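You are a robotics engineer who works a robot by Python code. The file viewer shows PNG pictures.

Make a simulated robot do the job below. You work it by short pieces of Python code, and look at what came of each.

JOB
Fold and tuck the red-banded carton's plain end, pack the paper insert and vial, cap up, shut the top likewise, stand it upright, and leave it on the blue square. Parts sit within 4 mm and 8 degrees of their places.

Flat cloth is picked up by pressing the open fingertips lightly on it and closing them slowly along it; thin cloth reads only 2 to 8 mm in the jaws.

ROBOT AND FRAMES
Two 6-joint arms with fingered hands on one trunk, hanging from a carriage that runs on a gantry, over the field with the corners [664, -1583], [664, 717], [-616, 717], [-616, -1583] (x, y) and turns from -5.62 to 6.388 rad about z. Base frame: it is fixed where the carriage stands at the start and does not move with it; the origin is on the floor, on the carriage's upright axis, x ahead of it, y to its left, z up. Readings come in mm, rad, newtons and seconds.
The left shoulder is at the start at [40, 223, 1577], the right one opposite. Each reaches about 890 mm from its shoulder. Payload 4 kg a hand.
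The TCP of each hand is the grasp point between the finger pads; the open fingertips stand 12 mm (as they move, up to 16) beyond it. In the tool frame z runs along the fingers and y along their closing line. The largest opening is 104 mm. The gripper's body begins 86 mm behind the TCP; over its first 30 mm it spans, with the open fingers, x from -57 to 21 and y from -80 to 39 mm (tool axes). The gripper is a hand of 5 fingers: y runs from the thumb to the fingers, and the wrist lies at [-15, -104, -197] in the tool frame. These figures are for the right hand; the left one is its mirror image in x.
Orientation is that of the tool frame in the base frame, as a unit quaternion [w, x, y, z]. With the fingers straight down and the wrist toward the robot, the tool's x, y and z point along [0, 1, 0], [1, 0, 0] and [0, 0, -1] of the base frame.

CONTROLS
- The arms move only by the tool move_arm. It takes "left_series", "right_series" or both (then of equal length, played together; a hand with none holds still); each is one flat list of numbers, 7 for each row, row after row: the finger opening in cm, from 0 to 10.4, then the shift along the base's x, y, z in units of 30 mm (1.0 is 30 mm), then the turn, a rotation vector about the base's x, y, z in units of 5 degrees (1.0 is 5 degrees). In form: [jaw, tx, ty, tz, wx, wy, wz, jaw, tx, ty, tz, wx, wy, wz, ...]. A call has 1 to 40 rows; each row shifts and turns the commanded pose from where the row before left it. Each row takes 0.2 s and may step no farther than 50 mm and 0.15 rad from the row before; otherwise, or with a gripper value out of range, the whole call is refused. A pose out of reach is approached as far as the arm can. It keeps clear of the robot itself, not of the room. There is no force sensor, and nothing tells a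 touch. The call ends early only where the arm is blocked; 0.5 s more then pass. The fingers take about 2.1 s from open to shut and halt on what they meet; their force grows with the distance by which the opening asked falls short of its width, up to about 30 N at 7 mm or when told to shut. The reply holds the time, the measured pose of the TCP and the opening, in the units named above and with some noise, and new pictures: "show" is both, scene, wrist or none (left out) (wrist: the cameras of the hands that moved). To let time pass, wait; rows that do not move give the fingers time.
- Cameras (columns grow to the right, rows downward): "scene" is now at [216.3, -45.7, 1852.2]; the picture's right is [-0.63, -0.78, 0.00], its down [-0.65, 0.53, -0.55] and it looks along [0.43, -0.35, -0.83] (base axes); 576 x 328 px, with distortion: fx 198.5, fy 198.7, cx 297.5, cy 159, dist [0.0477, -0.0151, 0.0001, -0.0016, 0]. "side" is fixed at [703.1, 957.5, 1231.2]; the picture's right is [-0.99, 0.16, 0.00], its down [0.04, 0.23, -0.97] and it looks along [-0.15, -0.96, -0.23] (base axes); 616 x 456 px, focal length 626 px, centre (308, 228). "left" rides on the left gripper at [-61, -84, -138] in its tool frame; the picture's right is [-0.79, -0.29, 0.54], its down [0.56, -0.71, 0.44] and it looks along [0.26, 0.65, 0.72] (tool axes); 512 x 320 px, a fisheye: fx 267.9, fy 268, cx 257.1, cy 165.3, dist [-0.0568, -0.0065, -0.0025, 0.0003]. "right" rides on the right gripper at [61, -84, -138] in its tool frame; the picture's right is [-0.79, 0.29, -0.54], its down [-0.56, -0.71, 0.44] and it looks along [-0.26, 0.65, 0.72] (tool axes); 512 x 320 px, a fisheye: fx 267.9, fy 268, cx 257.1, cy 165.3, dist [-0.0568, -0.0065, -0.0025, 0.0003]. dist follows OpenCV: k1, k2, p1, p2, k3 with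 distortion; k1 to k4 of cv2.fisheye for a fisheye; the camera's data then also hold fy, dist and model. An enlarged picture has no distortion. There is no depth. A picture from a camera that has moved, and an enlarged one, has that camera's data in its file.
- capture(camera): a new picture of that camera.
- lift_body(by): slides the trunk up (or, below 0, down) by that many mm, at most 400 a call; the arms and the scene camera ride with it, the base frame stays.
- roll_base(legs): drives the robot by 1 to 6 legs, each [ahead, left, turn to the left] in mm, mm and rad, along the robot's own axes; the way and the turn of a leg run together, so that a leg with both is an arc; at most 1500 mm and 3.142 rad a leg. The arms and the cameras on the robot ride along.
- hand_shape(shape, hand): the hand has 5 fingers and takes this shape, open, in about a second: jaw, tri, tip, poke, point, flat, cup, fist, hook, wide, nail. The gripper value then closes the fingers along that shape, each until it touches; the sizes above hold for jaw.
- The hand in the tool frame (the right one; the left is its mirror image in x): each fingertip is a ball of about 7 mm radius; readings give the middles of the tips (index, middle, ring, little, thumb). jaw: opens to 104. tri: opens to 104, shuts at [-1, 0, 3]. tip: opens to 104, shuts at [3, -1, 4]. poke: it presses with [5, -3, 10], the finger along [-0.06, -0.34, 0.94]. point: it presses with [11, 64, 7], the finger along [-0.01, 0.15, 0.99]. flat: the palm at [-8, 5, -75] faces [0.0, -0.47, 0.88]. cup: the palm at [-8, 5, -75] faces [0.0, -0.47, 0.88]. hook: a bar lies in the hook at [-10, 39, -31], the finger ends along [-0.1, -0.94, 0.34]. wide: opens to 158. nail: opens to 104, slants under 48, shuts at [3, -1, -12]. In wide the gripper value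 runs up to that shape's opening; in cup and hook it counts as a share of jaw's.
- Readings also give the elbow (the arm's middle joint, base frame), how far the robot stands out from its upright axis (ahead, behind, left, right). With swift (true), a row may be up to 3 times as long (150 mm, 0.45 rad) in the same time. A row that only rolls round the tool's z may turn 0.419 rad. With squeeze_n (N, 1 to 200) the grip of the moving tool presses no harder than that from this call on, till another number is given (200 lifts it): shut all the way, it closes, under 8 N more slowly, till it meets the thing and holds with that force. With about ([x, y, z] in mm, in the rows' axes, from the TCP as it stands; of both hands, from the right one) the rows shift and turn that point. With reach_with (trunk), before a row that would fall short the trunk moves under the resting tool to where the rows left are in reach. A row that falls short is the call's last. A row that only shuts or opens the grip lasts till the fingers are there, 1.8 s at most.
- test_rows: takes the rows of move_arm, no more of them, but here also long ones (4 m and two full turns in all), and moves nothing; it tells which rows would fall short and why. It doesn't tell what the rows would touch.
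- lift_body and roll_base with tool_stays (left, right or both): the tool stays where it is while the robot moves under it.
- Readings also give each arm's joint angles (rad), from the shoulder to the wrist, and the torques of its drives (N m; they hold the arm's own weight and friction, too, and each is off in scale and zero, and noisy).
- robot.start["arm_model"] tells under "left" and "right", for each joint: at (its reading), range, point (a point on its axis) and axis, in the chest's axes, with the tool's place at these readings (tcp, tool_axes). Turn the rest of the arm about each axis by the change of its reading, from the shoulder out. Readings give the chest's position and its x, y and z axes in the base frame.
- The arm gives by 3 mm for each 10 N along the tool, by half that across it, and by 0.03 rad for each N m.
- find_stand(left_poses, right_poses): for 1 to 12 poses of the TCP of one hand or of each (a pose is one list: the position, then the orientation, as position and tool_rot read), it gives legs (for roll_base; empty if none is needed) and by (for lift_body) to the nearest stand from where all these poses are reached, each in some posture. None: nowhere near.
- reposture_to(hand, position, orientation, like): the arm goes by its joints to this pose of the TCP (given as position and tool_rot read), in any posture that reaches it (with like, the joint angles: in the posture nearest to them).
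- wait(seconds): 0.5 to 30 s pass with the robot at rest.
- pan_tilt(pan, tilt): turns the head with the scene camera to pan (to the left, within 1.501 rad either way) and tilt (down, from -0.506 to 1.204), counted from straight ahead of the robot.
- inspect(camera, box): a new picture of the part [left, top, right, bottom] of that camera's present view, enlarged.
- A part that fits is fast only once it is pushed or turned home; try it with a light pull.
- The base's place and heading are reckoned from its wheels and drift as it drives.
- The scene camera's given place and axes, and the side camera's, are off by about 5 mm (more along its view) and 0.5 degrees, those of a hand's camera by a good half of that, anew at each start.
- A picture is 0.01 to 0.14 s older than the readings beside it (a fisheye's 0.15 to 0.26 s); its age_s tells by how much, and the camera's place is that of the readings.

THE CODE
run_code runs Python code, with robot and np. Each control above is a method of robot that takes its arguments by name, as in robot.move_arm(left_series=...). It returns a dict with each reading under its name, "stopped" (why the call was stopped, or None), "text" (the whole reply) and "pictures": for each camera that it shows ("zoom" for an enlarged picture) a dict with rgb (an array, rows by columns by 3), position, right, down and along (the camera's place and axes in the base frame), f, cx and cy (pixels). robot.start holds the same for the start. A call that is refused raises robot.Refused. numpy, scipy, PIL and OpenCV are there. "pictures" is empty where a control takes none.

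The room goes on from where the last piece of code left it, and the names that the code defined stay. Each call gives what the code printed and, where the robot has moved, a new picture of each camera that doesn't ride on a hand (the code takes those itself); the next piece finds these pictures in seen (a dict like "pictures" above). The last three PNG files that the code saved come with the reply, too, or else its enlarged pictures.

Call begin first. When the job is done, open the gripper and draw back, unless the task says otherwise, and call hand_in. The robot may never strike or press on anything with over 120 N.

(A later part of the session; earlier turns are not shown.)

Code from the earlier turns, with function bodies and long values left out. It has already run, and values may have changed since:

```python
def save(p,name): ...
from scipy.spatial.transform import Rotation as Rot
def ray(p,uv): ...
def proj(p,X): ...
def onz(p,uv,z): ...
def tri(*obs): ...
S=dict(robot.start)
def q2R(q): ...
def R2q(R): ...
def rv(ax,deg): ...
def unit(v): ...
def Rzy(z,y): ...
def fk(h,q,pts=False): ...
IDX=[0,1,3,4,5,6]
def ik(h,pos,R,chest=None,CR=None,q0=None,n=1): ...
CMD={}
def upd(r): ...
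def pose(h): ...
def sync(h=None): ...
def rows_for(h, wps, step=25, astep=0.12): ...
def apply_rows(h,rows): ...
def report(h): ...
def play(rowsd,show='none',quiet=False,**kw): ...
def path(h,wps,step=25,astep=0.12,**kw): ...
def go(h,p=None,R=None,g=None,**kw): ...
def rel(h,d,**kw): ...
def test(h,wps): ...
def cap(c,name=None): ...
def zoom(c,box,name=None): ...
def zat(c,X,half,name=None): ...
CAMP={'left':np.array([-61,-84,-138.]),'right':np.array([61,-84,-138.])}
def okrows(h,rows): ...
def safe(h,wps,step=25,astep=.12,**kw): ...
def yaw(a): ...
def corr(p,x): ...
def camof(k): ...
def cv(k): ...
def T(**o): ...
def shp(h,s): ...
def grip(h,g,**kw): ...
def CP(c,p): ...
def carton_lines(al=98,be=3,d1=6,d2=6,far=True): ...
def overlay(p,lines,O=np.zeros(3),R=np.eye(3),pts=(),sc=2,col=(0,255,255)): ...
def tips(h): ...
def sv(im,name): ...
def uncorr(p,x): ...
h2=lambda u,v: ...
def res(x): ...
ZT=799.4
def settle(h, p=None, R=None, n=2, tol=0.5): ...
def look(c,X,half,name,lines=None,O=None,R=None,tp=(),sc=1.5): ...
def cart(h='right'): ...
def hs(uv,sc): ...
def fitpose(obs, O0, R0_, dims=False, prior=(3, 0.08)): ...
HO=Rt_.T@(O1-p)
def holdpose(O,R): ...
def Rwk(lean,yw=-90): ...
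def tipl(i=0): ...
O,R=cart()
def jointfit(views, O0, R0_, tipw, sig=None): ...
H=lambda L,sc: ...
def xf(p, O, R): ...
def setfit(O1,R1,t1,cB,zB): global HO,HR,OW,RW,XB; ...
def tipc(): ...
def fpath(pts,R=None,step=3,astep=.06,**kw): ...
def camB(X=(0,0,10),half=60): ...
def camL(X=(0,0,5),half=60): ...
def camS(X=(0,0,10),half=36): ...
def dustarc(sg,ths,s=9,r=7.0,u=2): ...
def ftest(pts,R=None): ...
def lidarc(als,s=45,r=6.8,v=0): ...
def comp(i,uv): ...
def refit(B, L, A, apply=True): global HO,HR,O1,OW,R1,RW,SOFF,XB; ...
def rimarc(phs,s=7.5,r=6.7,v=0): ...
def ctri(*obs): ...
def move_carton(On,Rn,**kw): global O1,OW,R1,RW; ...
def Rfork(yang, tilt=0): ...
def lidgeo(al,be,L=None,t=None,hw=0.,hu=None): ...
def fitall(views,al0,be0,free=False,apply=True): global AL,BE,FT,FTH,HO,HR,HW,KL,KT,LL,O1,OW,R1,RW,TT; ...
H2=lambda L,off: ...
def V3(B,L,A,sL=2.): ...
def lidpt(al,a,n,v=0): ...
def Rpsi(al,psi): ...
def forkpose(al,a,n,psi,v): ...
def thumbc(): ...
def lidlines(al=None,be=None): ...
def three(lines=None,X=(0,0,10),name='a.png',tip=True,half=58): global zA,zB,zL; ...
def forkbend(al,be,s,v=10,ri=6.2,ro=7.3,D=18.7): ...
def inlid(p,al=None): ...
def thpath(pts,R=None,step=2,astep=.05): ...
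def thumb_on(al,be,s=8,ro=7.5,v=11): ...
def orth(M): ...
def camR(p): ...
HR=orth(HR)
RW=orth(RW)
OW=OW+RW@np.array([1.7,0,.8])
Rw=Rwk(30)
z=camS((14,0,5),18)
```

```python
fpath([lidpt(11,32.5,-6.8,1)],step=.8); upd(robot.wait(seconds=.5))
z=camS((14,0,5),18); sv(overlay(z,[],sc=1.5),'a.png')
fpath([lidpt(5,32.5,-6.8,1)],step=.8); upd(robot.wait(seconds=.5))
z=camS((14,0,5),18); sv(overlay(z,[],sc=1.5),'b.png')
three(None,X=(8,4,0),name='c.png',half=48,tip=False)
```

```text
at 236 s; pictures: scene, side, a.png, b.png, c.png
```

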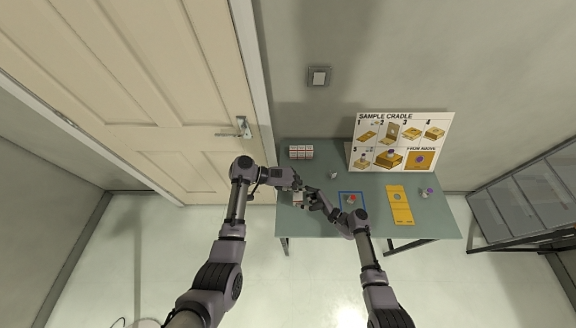

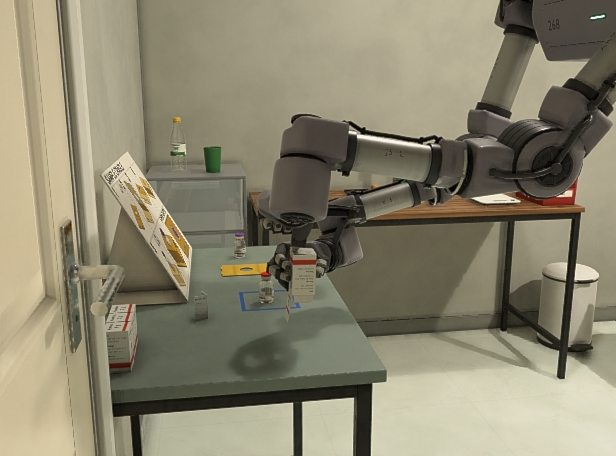

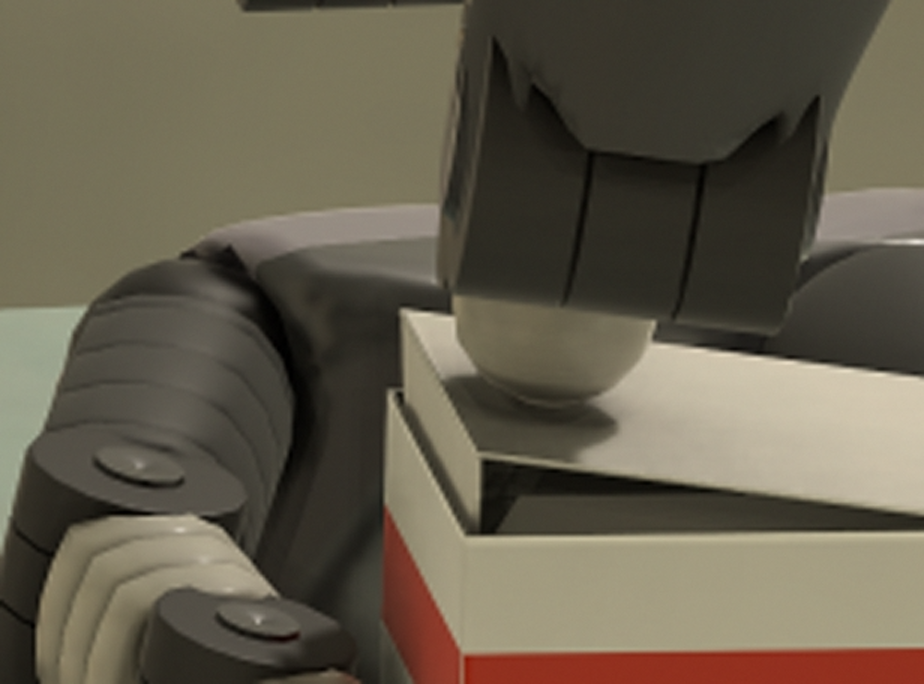

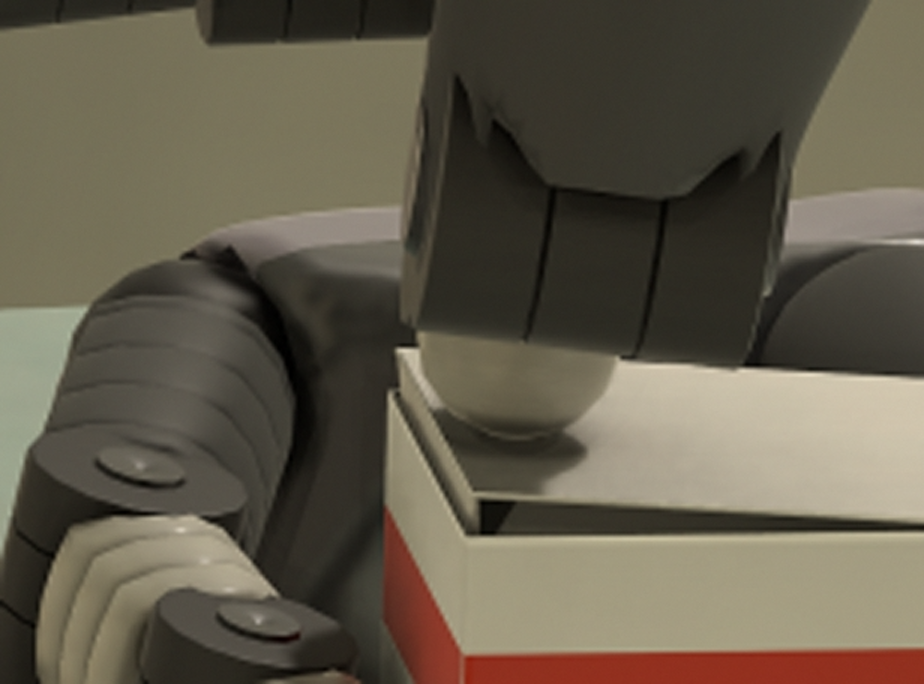

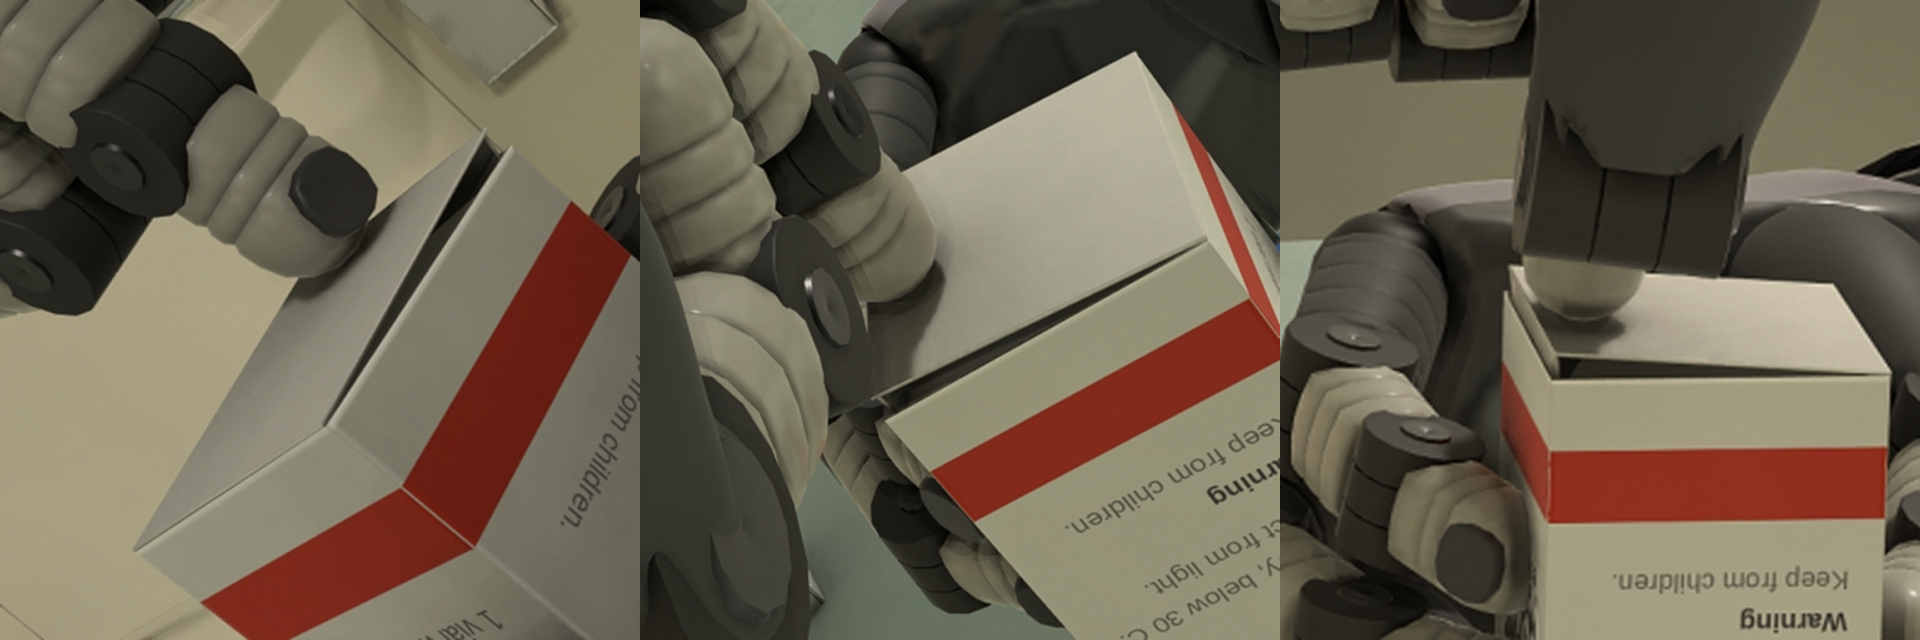

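```python
p0=tipc()
fpath([p0+[0,0,-3.2]],step=.7); upd(robot.wait(seconds=.5))
z=camS((8,0,2),24); sv(overlay(z,[],sc=1.5),'a.png')
fpath([p0+[0,0,4],p0+[6,25,25]],step=4); upd(robot.wait(seconds=2))
z=camS((4,0,0),24); sv(overlay(z,[],sc=1.5),'b.png')
three(None,X=(4,4,-5),name='c.png',half=48,tip=False)
```

```text
at 242 s; pictures: scene, side, a.png, b.png, c.png
```

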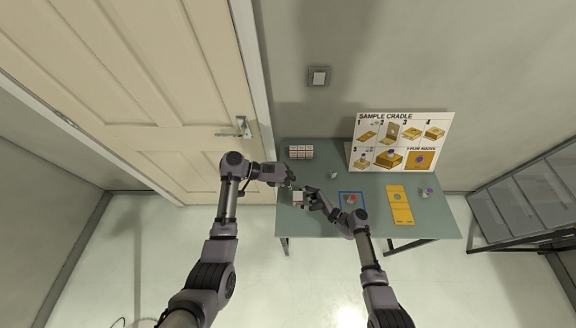

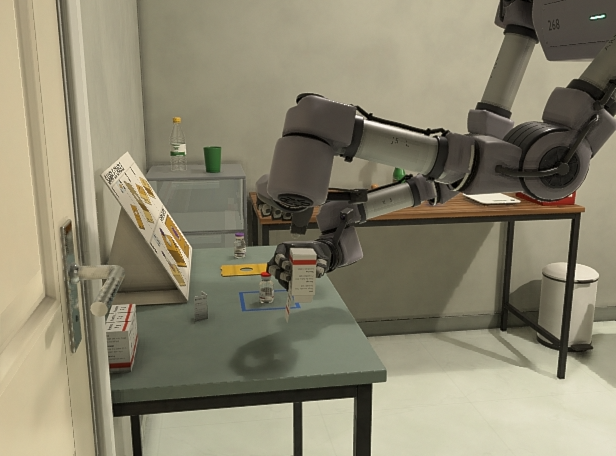

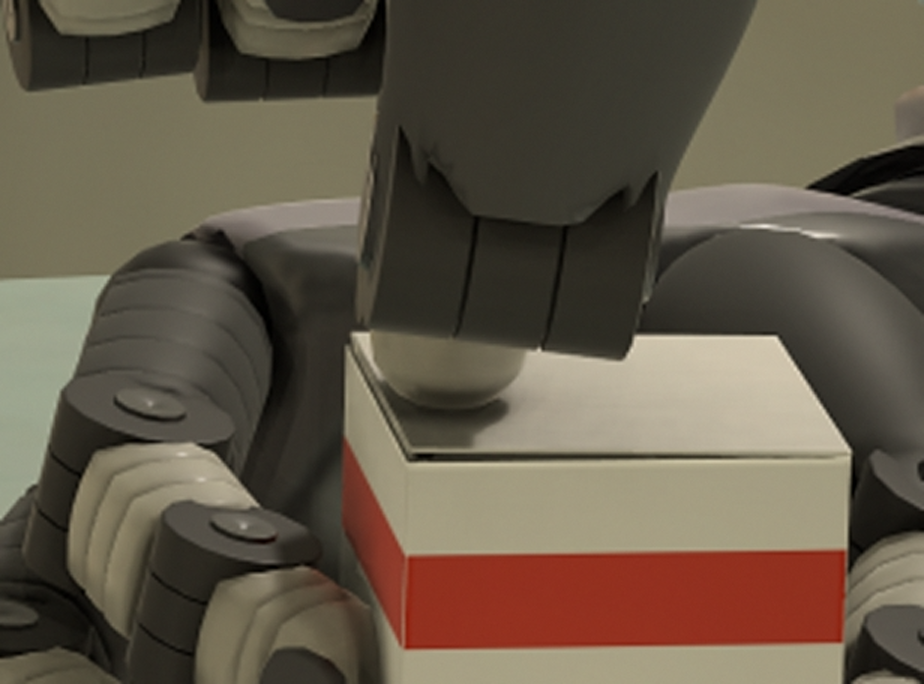

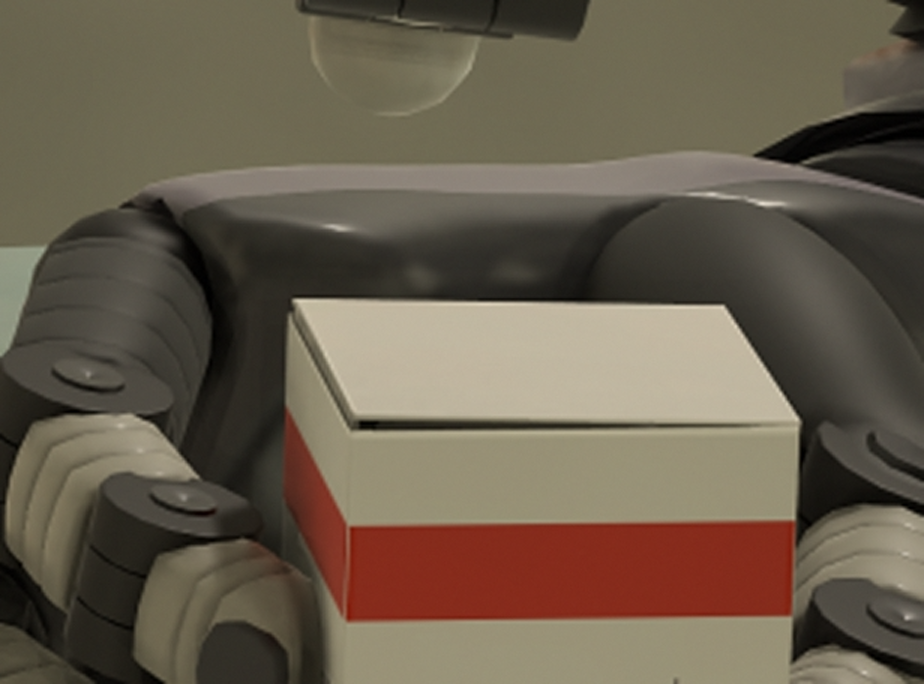

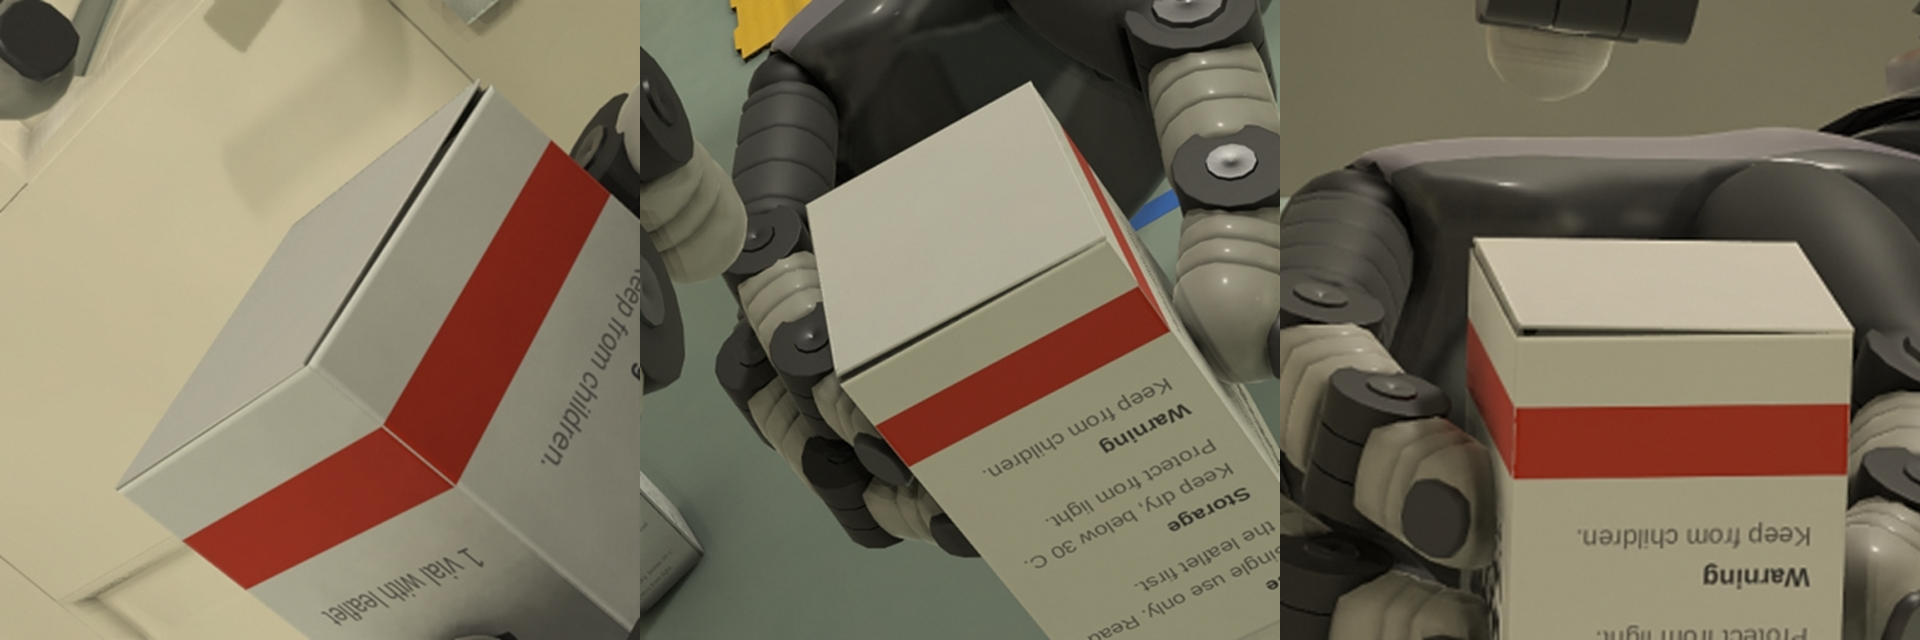

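```python
fpath([p0+[-1,0,3]],step=5); fpath([p0+[-1,0,-5.2]],step=.8); upd(robot.wait(seconds=.5))
z=camS((8,0,2),24); sv(overlay(z,[],sc=1.5),'a.png')
fpath([p0+[-1,0,3],p0+[6,25,25]],step=4); upd(robot.wait(seconds=2))
z=camS((4,0,0),24); sv(overlay(z,[],sc=1.5),'b.png')
three(None,X=(4,4,-12),name='c.png',half=60,tip=False)
```

```text
at 252 s; pictures: scene, side, a.png, b.png, c.png
```

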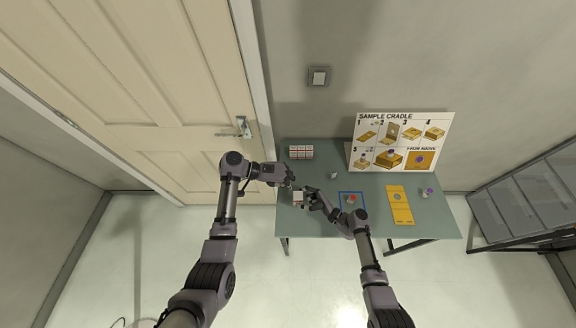

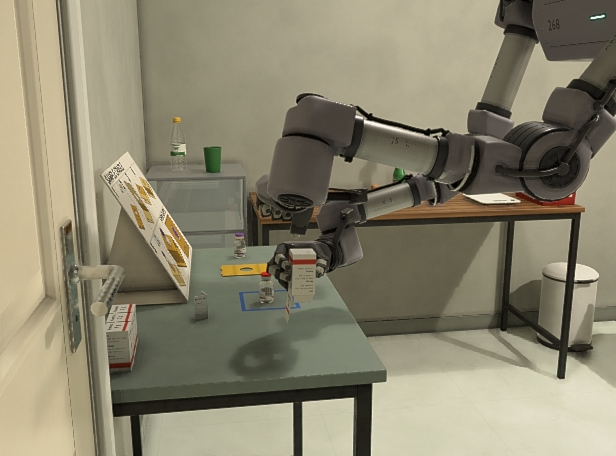

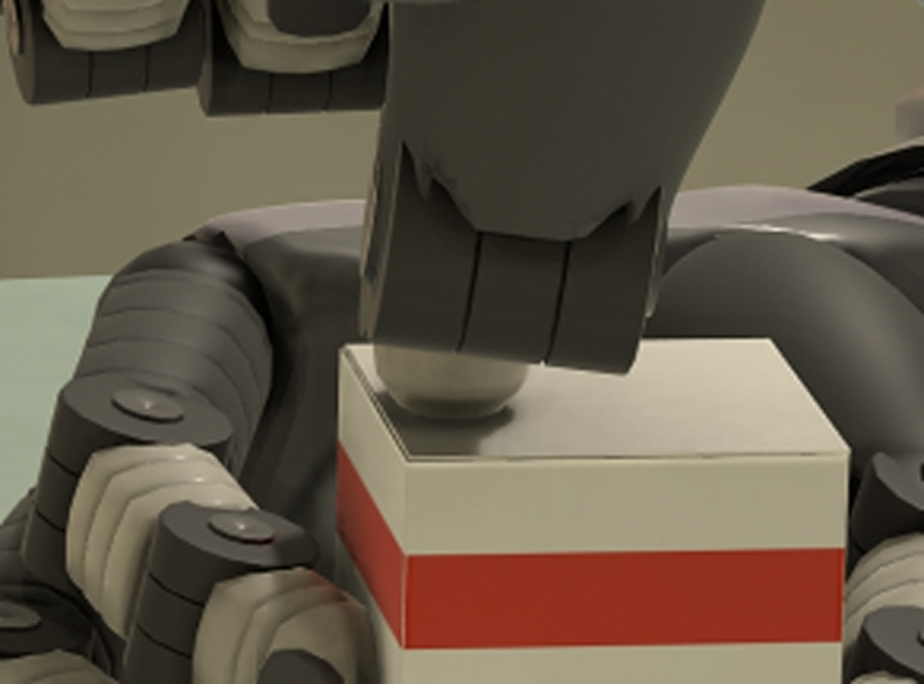

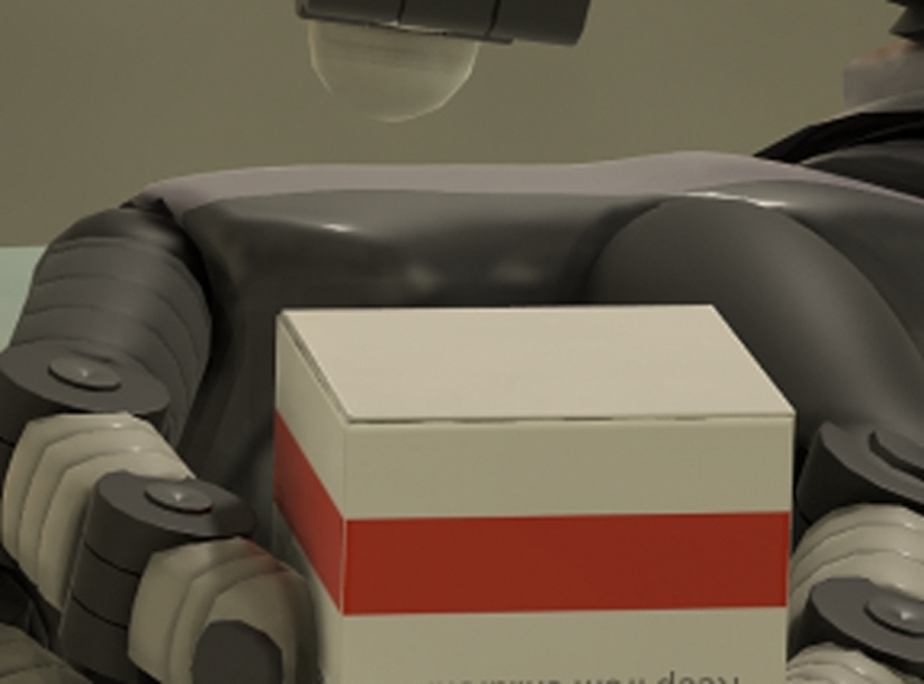

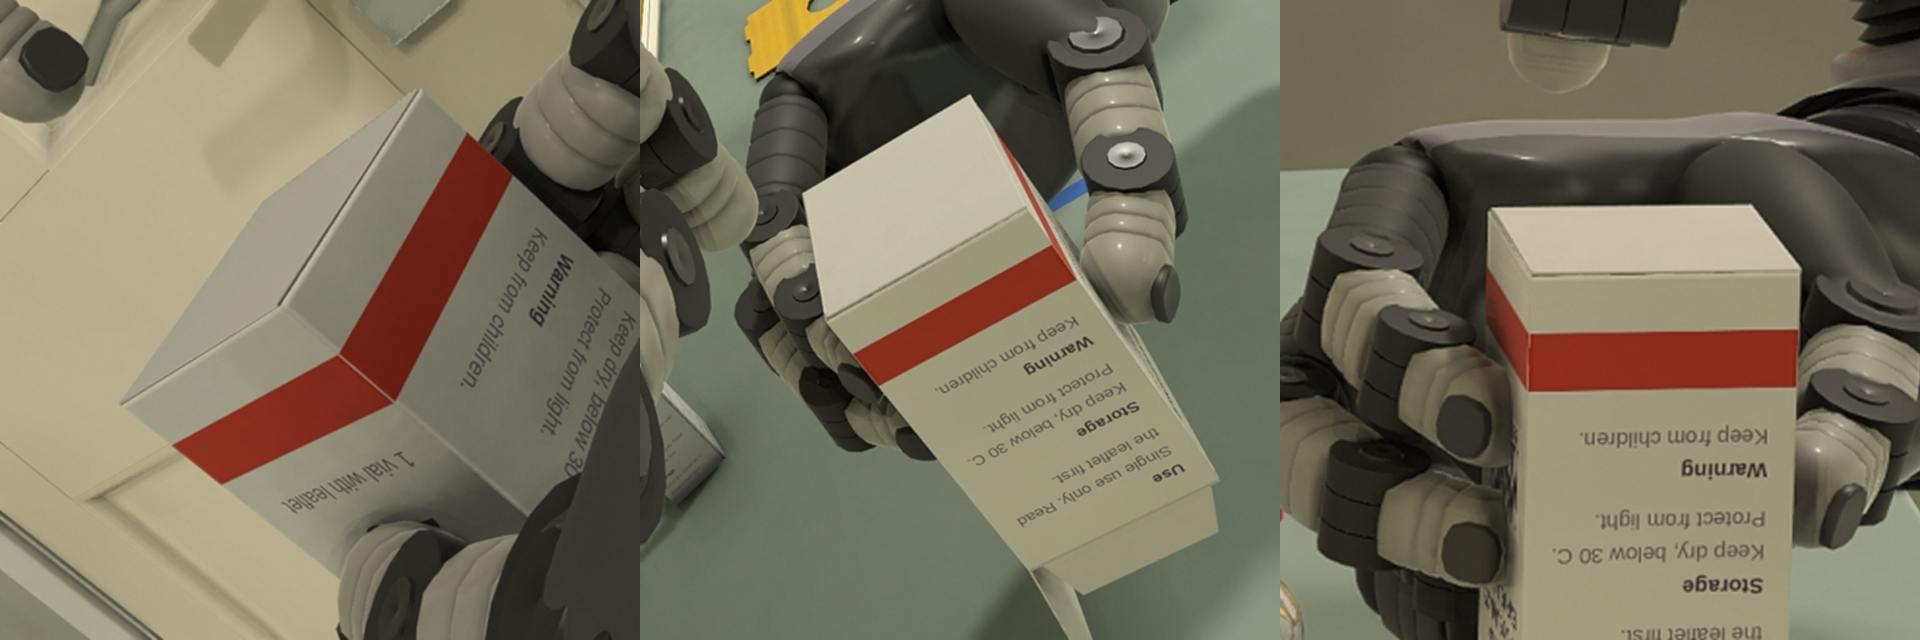

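```python
fitall(V3([((1,-1,0),(421,92)),((-1,-1,0),(284,308)),((-1,1,0),(122,405))],
 [((1,-1,0),(804,194)),((-1,-1,0),(971,97)),((-1,1,0),(1031,209)),((1,1,0),(826,321)),((-1,1,1),(1219,481)),((1,1,1),(1034,570)),('tip',(710,205))],
 [((1,-1,0),(1488,212)),((-1,-1,0),(1751,207)),((-1,1,0),(1801,271)),((1,1,0),(1529,276)),('tip',(1558,42))]),0,99)
HR=orth(HR); print(HO,HR)
sd=CP('side',cap('side')); print('table corners',onz(sd,(385,372),ZT),onz(sd,(306,245),ZT),onz(sd,(115,390),ZT))
fpath([(10,90,70)],step=15); safe('left',[([520,260,1100],yaw(-40))],step=25)
def Rstand(yw): return rv([0,0,1],yw)@np.c_[[0,1,0],[1,0,0],[0,0,-1.]]
for chest in ([39,6,1417],[39,60,1300],[39,60,1250],[0,60,1250]):
  for yw in (0,10):
    p,R=holdpose([545,-40,ZT],Rstand(yw)); print(chest,yw,p,'cam',p+R@CAMP['right'],[ (o[0],round(o[2],2)) for o in ik('right',p,R,chest=chest,n=12)])
```

```text
O [ 1.16 -1.12  0.06] rot [1.23 1.65 0.73] tip [17.81 30.24 35.4 ] (was [19.28 26.   34.9 ] ) thumb [23.23 38.73 30.13]
al,be -0.0 99.0 geo [37.79 10.82  0.29 18.74 13.13] C [19.29  0.    0.29] T [ 17.6   0.  -10.4] r 37.6
res [ 0.6 -0.7 -0.8  0.6  0.4 -0.   0.1  1.7  0.8 -0.2 -2.3 -1.1  1.1 -0.8  2.1 -0.5 -2.3  1.1  0.9  0.2 -0.7 -1.4 -0.1 -0.8  1.   1.4  0.2  1.3 -0.6
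 -0.6]
[35.14  3.47 -0.65] [[-0.09  0.11  0.99]
 [ 1.   -0.03  0.09]
 [ 0.04  0.99 -0.1 ]]
table corners [446.87 102.66 799.4 ] [ 445.4  -675.51  799.4 ] [849.8   94.84 799.4 ]
left pos [ 521.1  264.  1103. ] err [1.1 4.  3. ] aerr [-0.16 -0.2   0.31] w 0.0 q [ 0.27  0.29  2.15  0.69 -1.78 -0.32]
[39, 6, 1417] 0 [541.99 -40.27 834.58] cam [ 414.13 -135.17  767.76] [(array([ 0.14, -0.18,  0.  ,  0.48, -0.79,  1.02, -1.42]), np.float64(0.22)), (array([ 0.08, -0.05,  0.  ,  0.9 ,  2.17, -0.86,  2.15]), np.float64(0.35))]
[39, 6, 1417] 10 [542.08 -40.78 834.58] cam [ 432.64 -156.45  767.76] [(array([ 0.23, -0.11,  0.  ,  0.34, -0.94,  1.15, -1.33]), np.float64(0.29)), (array([ 0.15, -0.01,  0.  ,  0.84,  2.04, -1.01,  2.27]), np.float64(0.39))]
[39, 60, 1300] 0 [541.99 -40.27 834.58] cam [ 414.13 -135.17  767.76] [(array([-0.14, -0.09,  0.  ,  1.25, -1.11,  0.8 , -0.85]), np.float64(0.31)), (array([-0.18, -0.01,  0.  ,  1.67,  1.7 , -0.69,  2.84]), np.float64(0.16))]
[39, 60, 1300] 10 [542.08 -40.78 834.58] cam [ 432.64 -156.45  767.76] [(array([-0.08, -0.01,  0.  ,  1.18, -1.18,  0.96, -0.75]), np.float64(0.4)), (array([-0.12,  0.08,  0.  ,  1.61,  1.75, -0.86,  2.88]), np.float64(0.13))]
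[39, 60, 1250] 0 [541.99 -40.27 834.58] cam [ 414.13 -135.17  767.76] [(array([-0.19, -0.09,  0.  ,  1.45, -1.26,  0.74, -0.64]), np.float64(0.32))]
[39, 60, 1250] 10 [542.08 -40.78 834.58] cam [ 432.64 -156.45  767.76] [(array([-0.12,  0.01,  0.  ,  1.38, -1.27,  0.91, -0.56]), np.float64(0.41))]
[0, 60, 1250] 0 [541.99 -40.27 834.58] cam [ 414.13 -135.17  767.76] [(array([-0.08, -0.08,  0.  ,  1.34, -1.25,  0.73, -0.64]), np.float64(0.32))]
[0, 60, 1250] 10 [542.08 -40.78 834.58] cam [ 432.64 -156.45  767.76] [(array([-0.01,  0.01,  0.  ,  1.27, -1.27,  0.91, -0.56]), np.float64(0.41))]
at 256 s; pictures: scene, side
```

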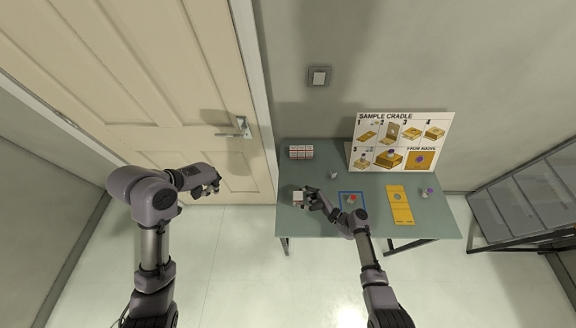

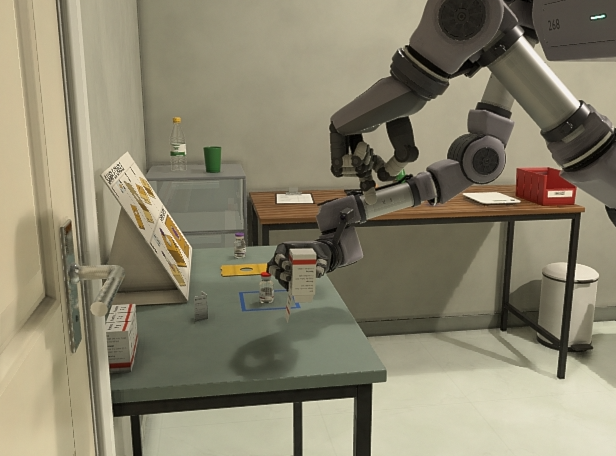

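```python
PS=np.array([510,-40,ZT]); ps,Rs=holdpose(PS,Rstand(0))
p,R=CMD['right']
Rm=rv([1,1,0],-85)@R
w=[([545,-20,960],None),([530,-30,960],Rm),(ps+[0,0,110],Rs)]
safe('right',w,step=15,astep=.1)
safe('right',[(ps+[0,0,30],Rs)],step=12); upd(robot.wait(seconds=.5))
O,R=cart(); print(O,R)
zA=look('side',O+[-30,0,25],70,'a.png',carton_lines(None,0,None,None),O,R,sc=2)
zB=look('right',O+[0,0,5],70,'b.png',carton_lines(None,0,None,None),O,R)
```

```text
right hand would fall short: row 25, 26, 27, 28, 29, 30, 31, 32, 33, 34, 35 (row 25: the arm would meet the robot's body; short by 1.0 mm and 0.087 rad; another posture of the arm reaches the last pose; with reach_with the robot looks for a place from which the rows are in reach)
Traceback (most recent call last):
  File "code61", line 6, in <module>
    safe('right',w,step=15,astep=.1)
    ~~~~^^^^^^^^^^^^^^^^^^^^^^^^^^^^
  File "code10", line 5, in safe
    if not t.startswith('every'): print(t); raise RuntimeError('unreachable')
                                            ^^^^^^^^^^^^^^^^^^^^^^^^^^^^^^^^^
RuntimeError: unreachable
at 256 s; pictures: scene, side
```

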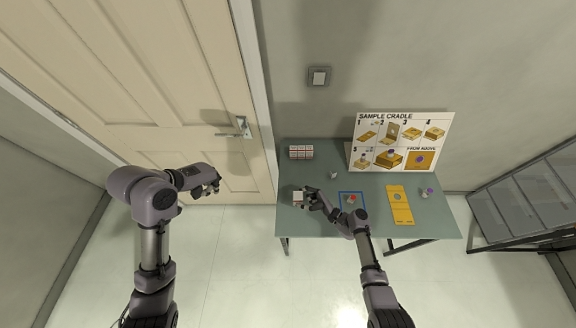

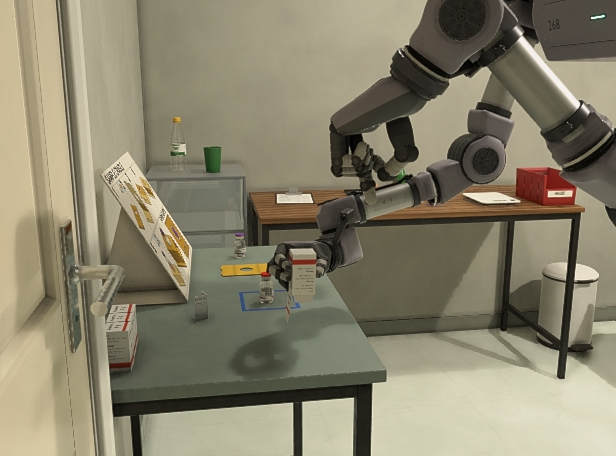

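```python
def base(leg,stay=None,by=0):
    if by: upd(robot.lift_body(by=by,**({'tool_stays':stay} if stay else {})))
    if leg is not None: upd(robot.roll_base(legs=[list(leg)],**({'tool_stays':stay} if stay else {})))
    upd(robot.wait(seconds=.5)); sync(); print('chest',S['chest position'])
base([0,60,0],'right')
safe('right',w,step=15,astep=.1)
safe('right',[(ps+[0,0,30],Rs)],step=12); upd(robot.wait(seconds=.5))
O,R=cart(); print(O,R)
zA=look('side',O+[-30,0,25],70,'a.png',carton_lines(None,0,None,None),O,R,sc=2)
zB=look('right',O+[0,0,5],70,'b.png',carton_lines(None,0,None,None),O,R)
```

```text
chest [38.8, 65.0, 1417.0]
right hand would fall short: row 33, 34, 35 (row 33: joint 6 at its end (1 is at the shoulder); short by 3.0 mm and 0.105 rad; another posture of the arm reaches the last pose; with reach_with the robot looks for a place from which the rows are in reach)
Traceback (most recent call last):
  File "code62", line 7, in <module>
    safe('right',w,step=15,astep=.1)
    ~~~~^^^^^^^^^^^^^^^^^^^^^^^^^^^^
  File "code10", line 5, in safe
    if not t.startswith('every'): print(t); raise RuntimeError('unreachable')
                                            ^^^^^^^^^^^^^^^^^^^^^^^^^^^^^^^^^
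RuntimeError: unreachable
at 259 s; pictures: scene, side
```

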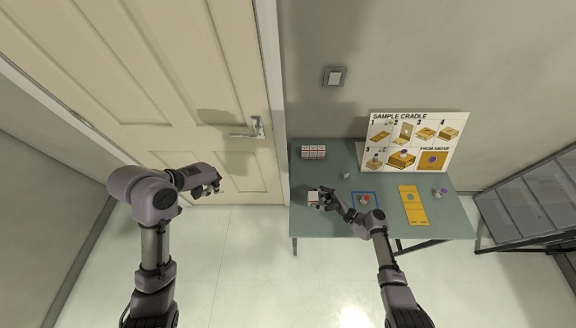

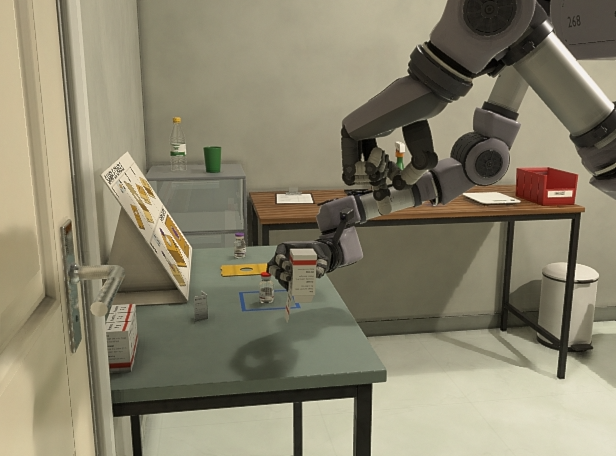

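```python
def trace(h,wps,chest=None,n=5):
    q=np.array(S[h+'_joint angles']); p,R=CMD[h]
    for w_ in wps:
        p1=np.array(w_[0],float); R1_=R if w_[1] is None else w_[1]; a=Rot.from_matrix(R1_@R.T).as_rotvec()
        for t in np.linspace(0,1,n+1)[1:]:
            q,e,m=ik(h,p+(p1-p)*t,Rot.from_rotvec(a*t).as_matrix()@R,chest=chest,q0=q)
            if e>1e-3 or t==1: print('%.1f'%t,q[IDX],'err %.3f'%e)
        p,R=p1,R1_
trace('right',w+[(ps,Rs)])
print(); trace('right',w+[(ps,Rs)],chest=[39,65,1460])
print(); trace('right',[w[0],w[1],(ps+[0,0,50],Rs),(ps,Rs)],chest=[0,65,1417])
```

```text
1.0 [ 0.11  0.15  1.3   1.86 -0.96 -0.35] err 0.000
1.0 [-0.1   0.07  1.8   1.35 -0.83 -1.34] err 0.000
1.0 [-0.3  -0.07  1.9   1.29 -0.72 -3.  ] err 0.187
0.2 [-0.28 -0.07  1.85  1.28 -0.71 -3.  ] err 0.224
0.4 [-0.27 -0.07  1.8   1.27 -0.7  -3.  ] err 0.262
0.6 [-0.25 -0.07  1.74  1.26 -0.69 -3.  ] err 0.300
0.8 [-0.23 -0.08  1.69  1.25 -0.68 -3.  ] err 0.339
1.0 [-0.21 -0.08  1.63  1.24 -0.67 -3.  ] err 0.378

1.0 [ 0.2   0.14  1.03  1.97 -1.03 -0.56] err 0.000
1.0 [-0.08  0.08  1.64  1.48 -0.81 -1.51] err 0.000
0.8 [-0.24 -0.01  1.7   1.58 -0.69 -3.  ] err 0.071
1.0 [-0.27 -0.07  1.8   1.27 -0.7  -3.  ] err 0.261
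0.2 [-0.25 -0.07  1.74  1.26 -0.69 -3.  ] err 0.299
0.4 [-0.23 -0.08  1.69  1.25 -0.68 -3.  ] err 0.337
0.6 [-0.22 -0.08  1.63  1.24 -0.67 -3.  ] err 0.376
0.8 [-0.19 -0.08  1.57  1.23 -0.65 -3.  ] err 0.415
1.0 [-0.17 -0.09  1.51  1.21 -0.64 -3.  ] err 0.455

1.0 [ 0.25  0.14  1.13  1.87 -0.99 -0.4 ] err 0.000
1.0 [ 0.01  0.06  1.68  1.35 -0.84 -1.34] err 0.000
0.8 [-0.13 -0.01  1.58  1.58 -0.69 -3.  ] err 0.073
1.0 [-0.16 -0.07  1.66  1.26 -0.68 -3.  ] err 0.280
0.2 [-0.15 -0.07  1.64  1.25 -0.68 -3.  ] err 0.298
0.4 [-0.14 -0.07  1.61  1.25 -0.67 -3.  ] err 0.316
0.6 [-0.13 -0.08  1.59  1.24 -0.66 -3.  ] err 0.334
0.8 [-0.12 -0.08  1.56  1.24 -0.66 -3.  ] err 0.352
1.0 [-0.12 -0.08  1.54  1.23 -0.65 -3.  ] err 0.370
at 259 s; pictures: none, as the robot has not moved
```

```python
Rm=rv([1,1,0],85)@CMD['right'][1]
w=[([545,-20,980],None),([530,-30,980],Rm),(ps+[0,0,110],Rs)]
trace('right',w+[(ps,Rs)])
safe('right',w,step=15,astep=.1)
safe('right',[(ps+[0,0,30],Rs)],step=12); upd(robot.wait(seconds=.5))
O,R=cart(); print(O,R)
zA=look('side',O+[-30,0,25],70,'a.png',carton_lines(None,0,None,None),O,R,sc=2)
zB=look('right',O+[0,0,5],70,'b.png',carton_lines(None,0,None,None),O,R)
```

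```text
1.0 [ 0.08  0.15  1.41  1.82 -0.94 -0.27] err 0.000
1.0 [-0.05  0.1   1.38  2.06 -0.86  0.9 ] err 0.000
1.0 [-0.27  0.02  1.72  1.78 -0.69  2.78] err 0.000
1.0 [-0.05  0.06  1.06  2.21 -0.89  2.23] err 0.000
right pos [505.  -41.8 945.3] err [-1.99 -1.53  0.72] aerr [ 0.27  0.3  -0.2 ] w 29.4 q [-0.27  0.02  1.73  1.77 -0.69  2.79]
right pos [506.  -39.  865.8] err [-0.99  1.27  1.22] aerr [ 0.02 -0.1   0.05] w 29.4 q [-0.13  0.05  1.29  2.1  -0.81  2.38]
[509.27 -38.72 831.02] [[-0.  1.  0.]
 [ 1.  0.  0.]
 [ 0.  0. -1.]]
at 269 s; pictures: scene, side, a.png, b.png
```

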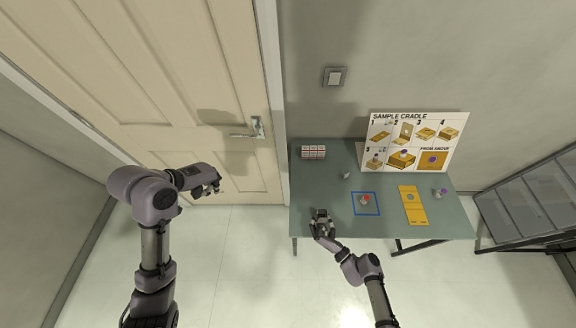

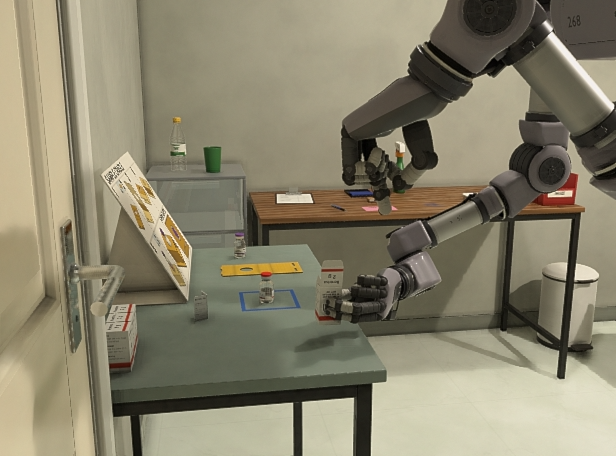

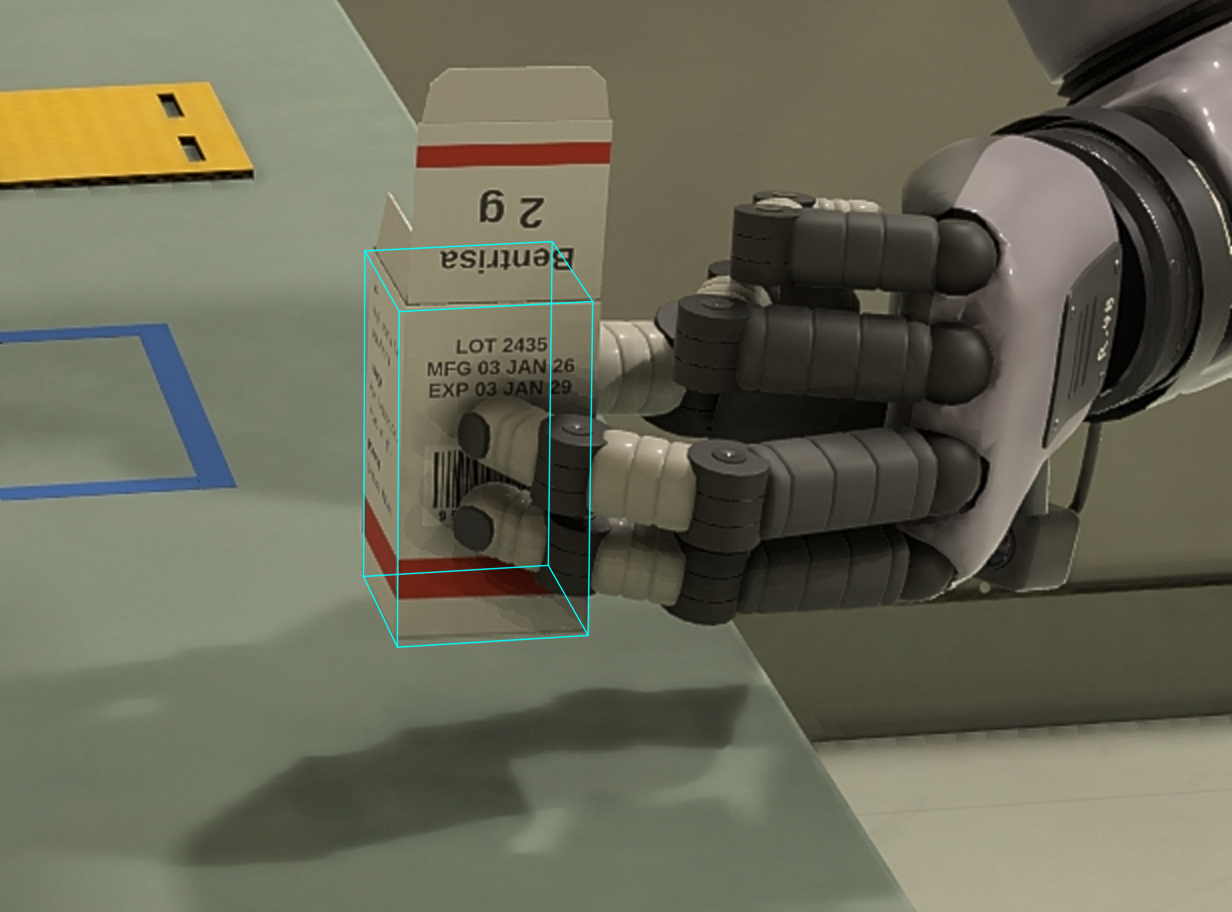

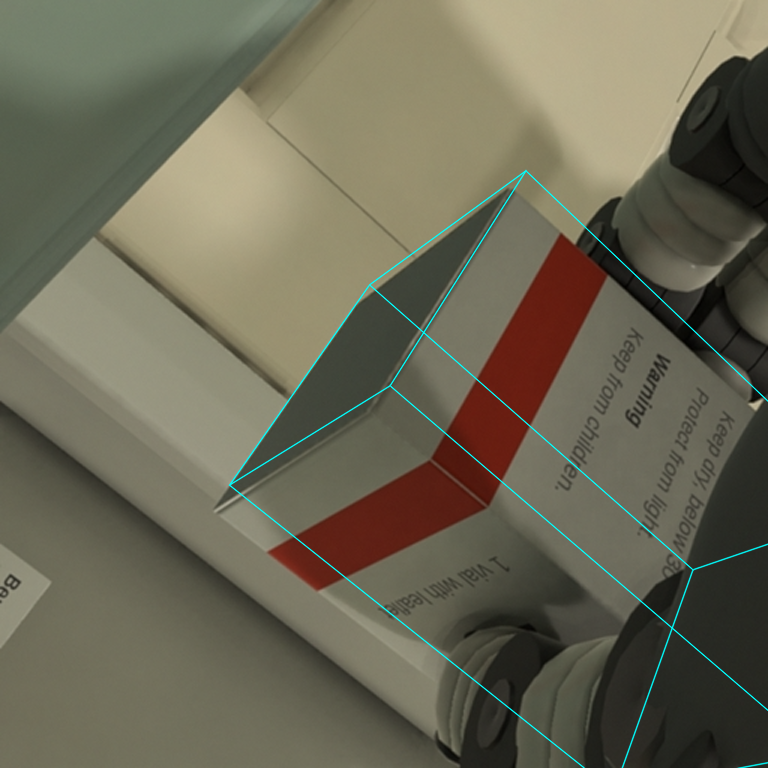

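```python
Rs2=rv([0,1,0],1.2)@Rs
safe('right',[(ps+[0,0,8],Rs2)],step=5); safe('right',[(ps+[0,0,1],Rs2)],step=1.5); upd(robot.wait(seconds=.5))
zA=look('side',PS+[-10,0,25],36,'a.png',sc=1.5)
rel('right',[0,0,-2],step=1); upd(robot.wait(seconds=.5))
zA=look('side',PS+[-10,0,25],36,'b.png',sc=1.5)
```

```text
right pos [505.5 -39.1 844.5] err [-1.49  1.17  1.92] aerr [-0.01  0.24 -0.03] w 29.4 q [-0.09  0.05  1.18  2.14 -0.84  2.33]
right pos [506.2 -41.8 836.3] err [-0.79 -1.53  0.72] aerr [-0.01  0.24 -0.03] w 29.4 q [-0.07  0.06  1.12  2.17 -0.86  2.29]
right pos [505.5 -41.8 834.5] err [-1.49 -1.53  0.92] aerr [-0.01  0.24 -0.03] w 30.1 q [-0.06  0.06  1.1   2.17 -0.86  2.28]
at 273 s; pictures: scene, side, a.png, b.png
```

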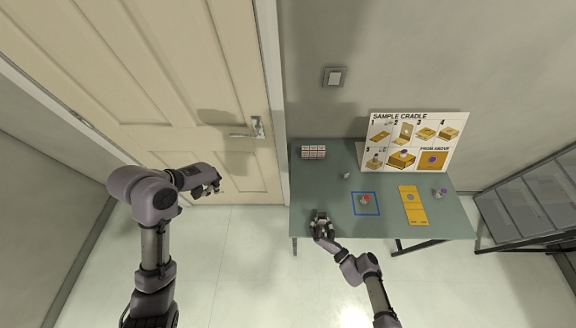

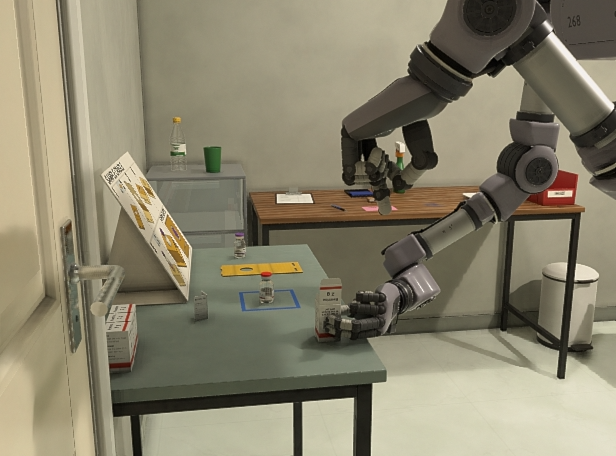

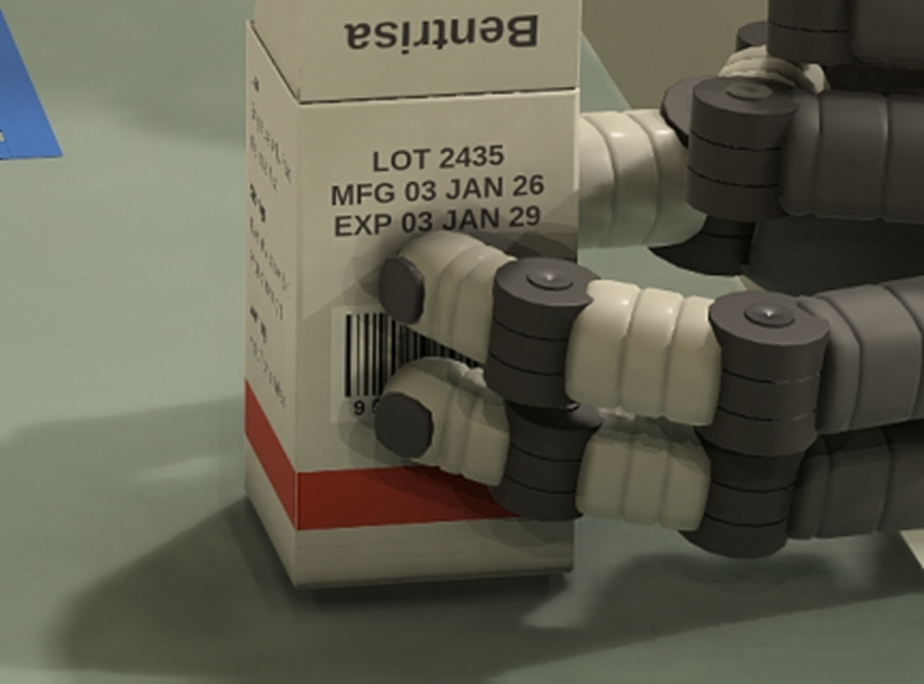

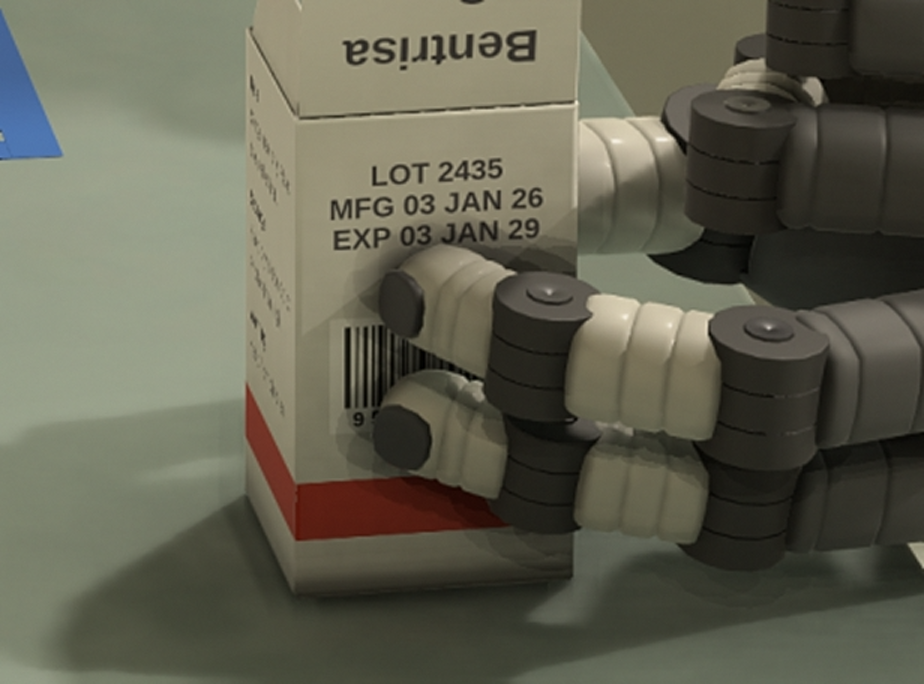

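```python
grip('right',30,squeeze_n=3); upd(robot.wait(seconds=.5))
play({'right':[[g/10,0,0,0,0,0,0] for g in (36,42,50,66)]},squeeze_n=3); upd(robot.wait(seconds=.5))
zA=look('side',PS+[-10,0,35],50,'a.png',sc=1.5)
```

```text
right pos [505.2 -41.7 834.3] err [-1.79 -1.43  0.72] aerr [-0.01  0.33 -0.03] w 65.2 q [-0.06  0.06  1.1   2.17 -0.86  2.28]
at 277 s; pictures: scene, side, a.png
```

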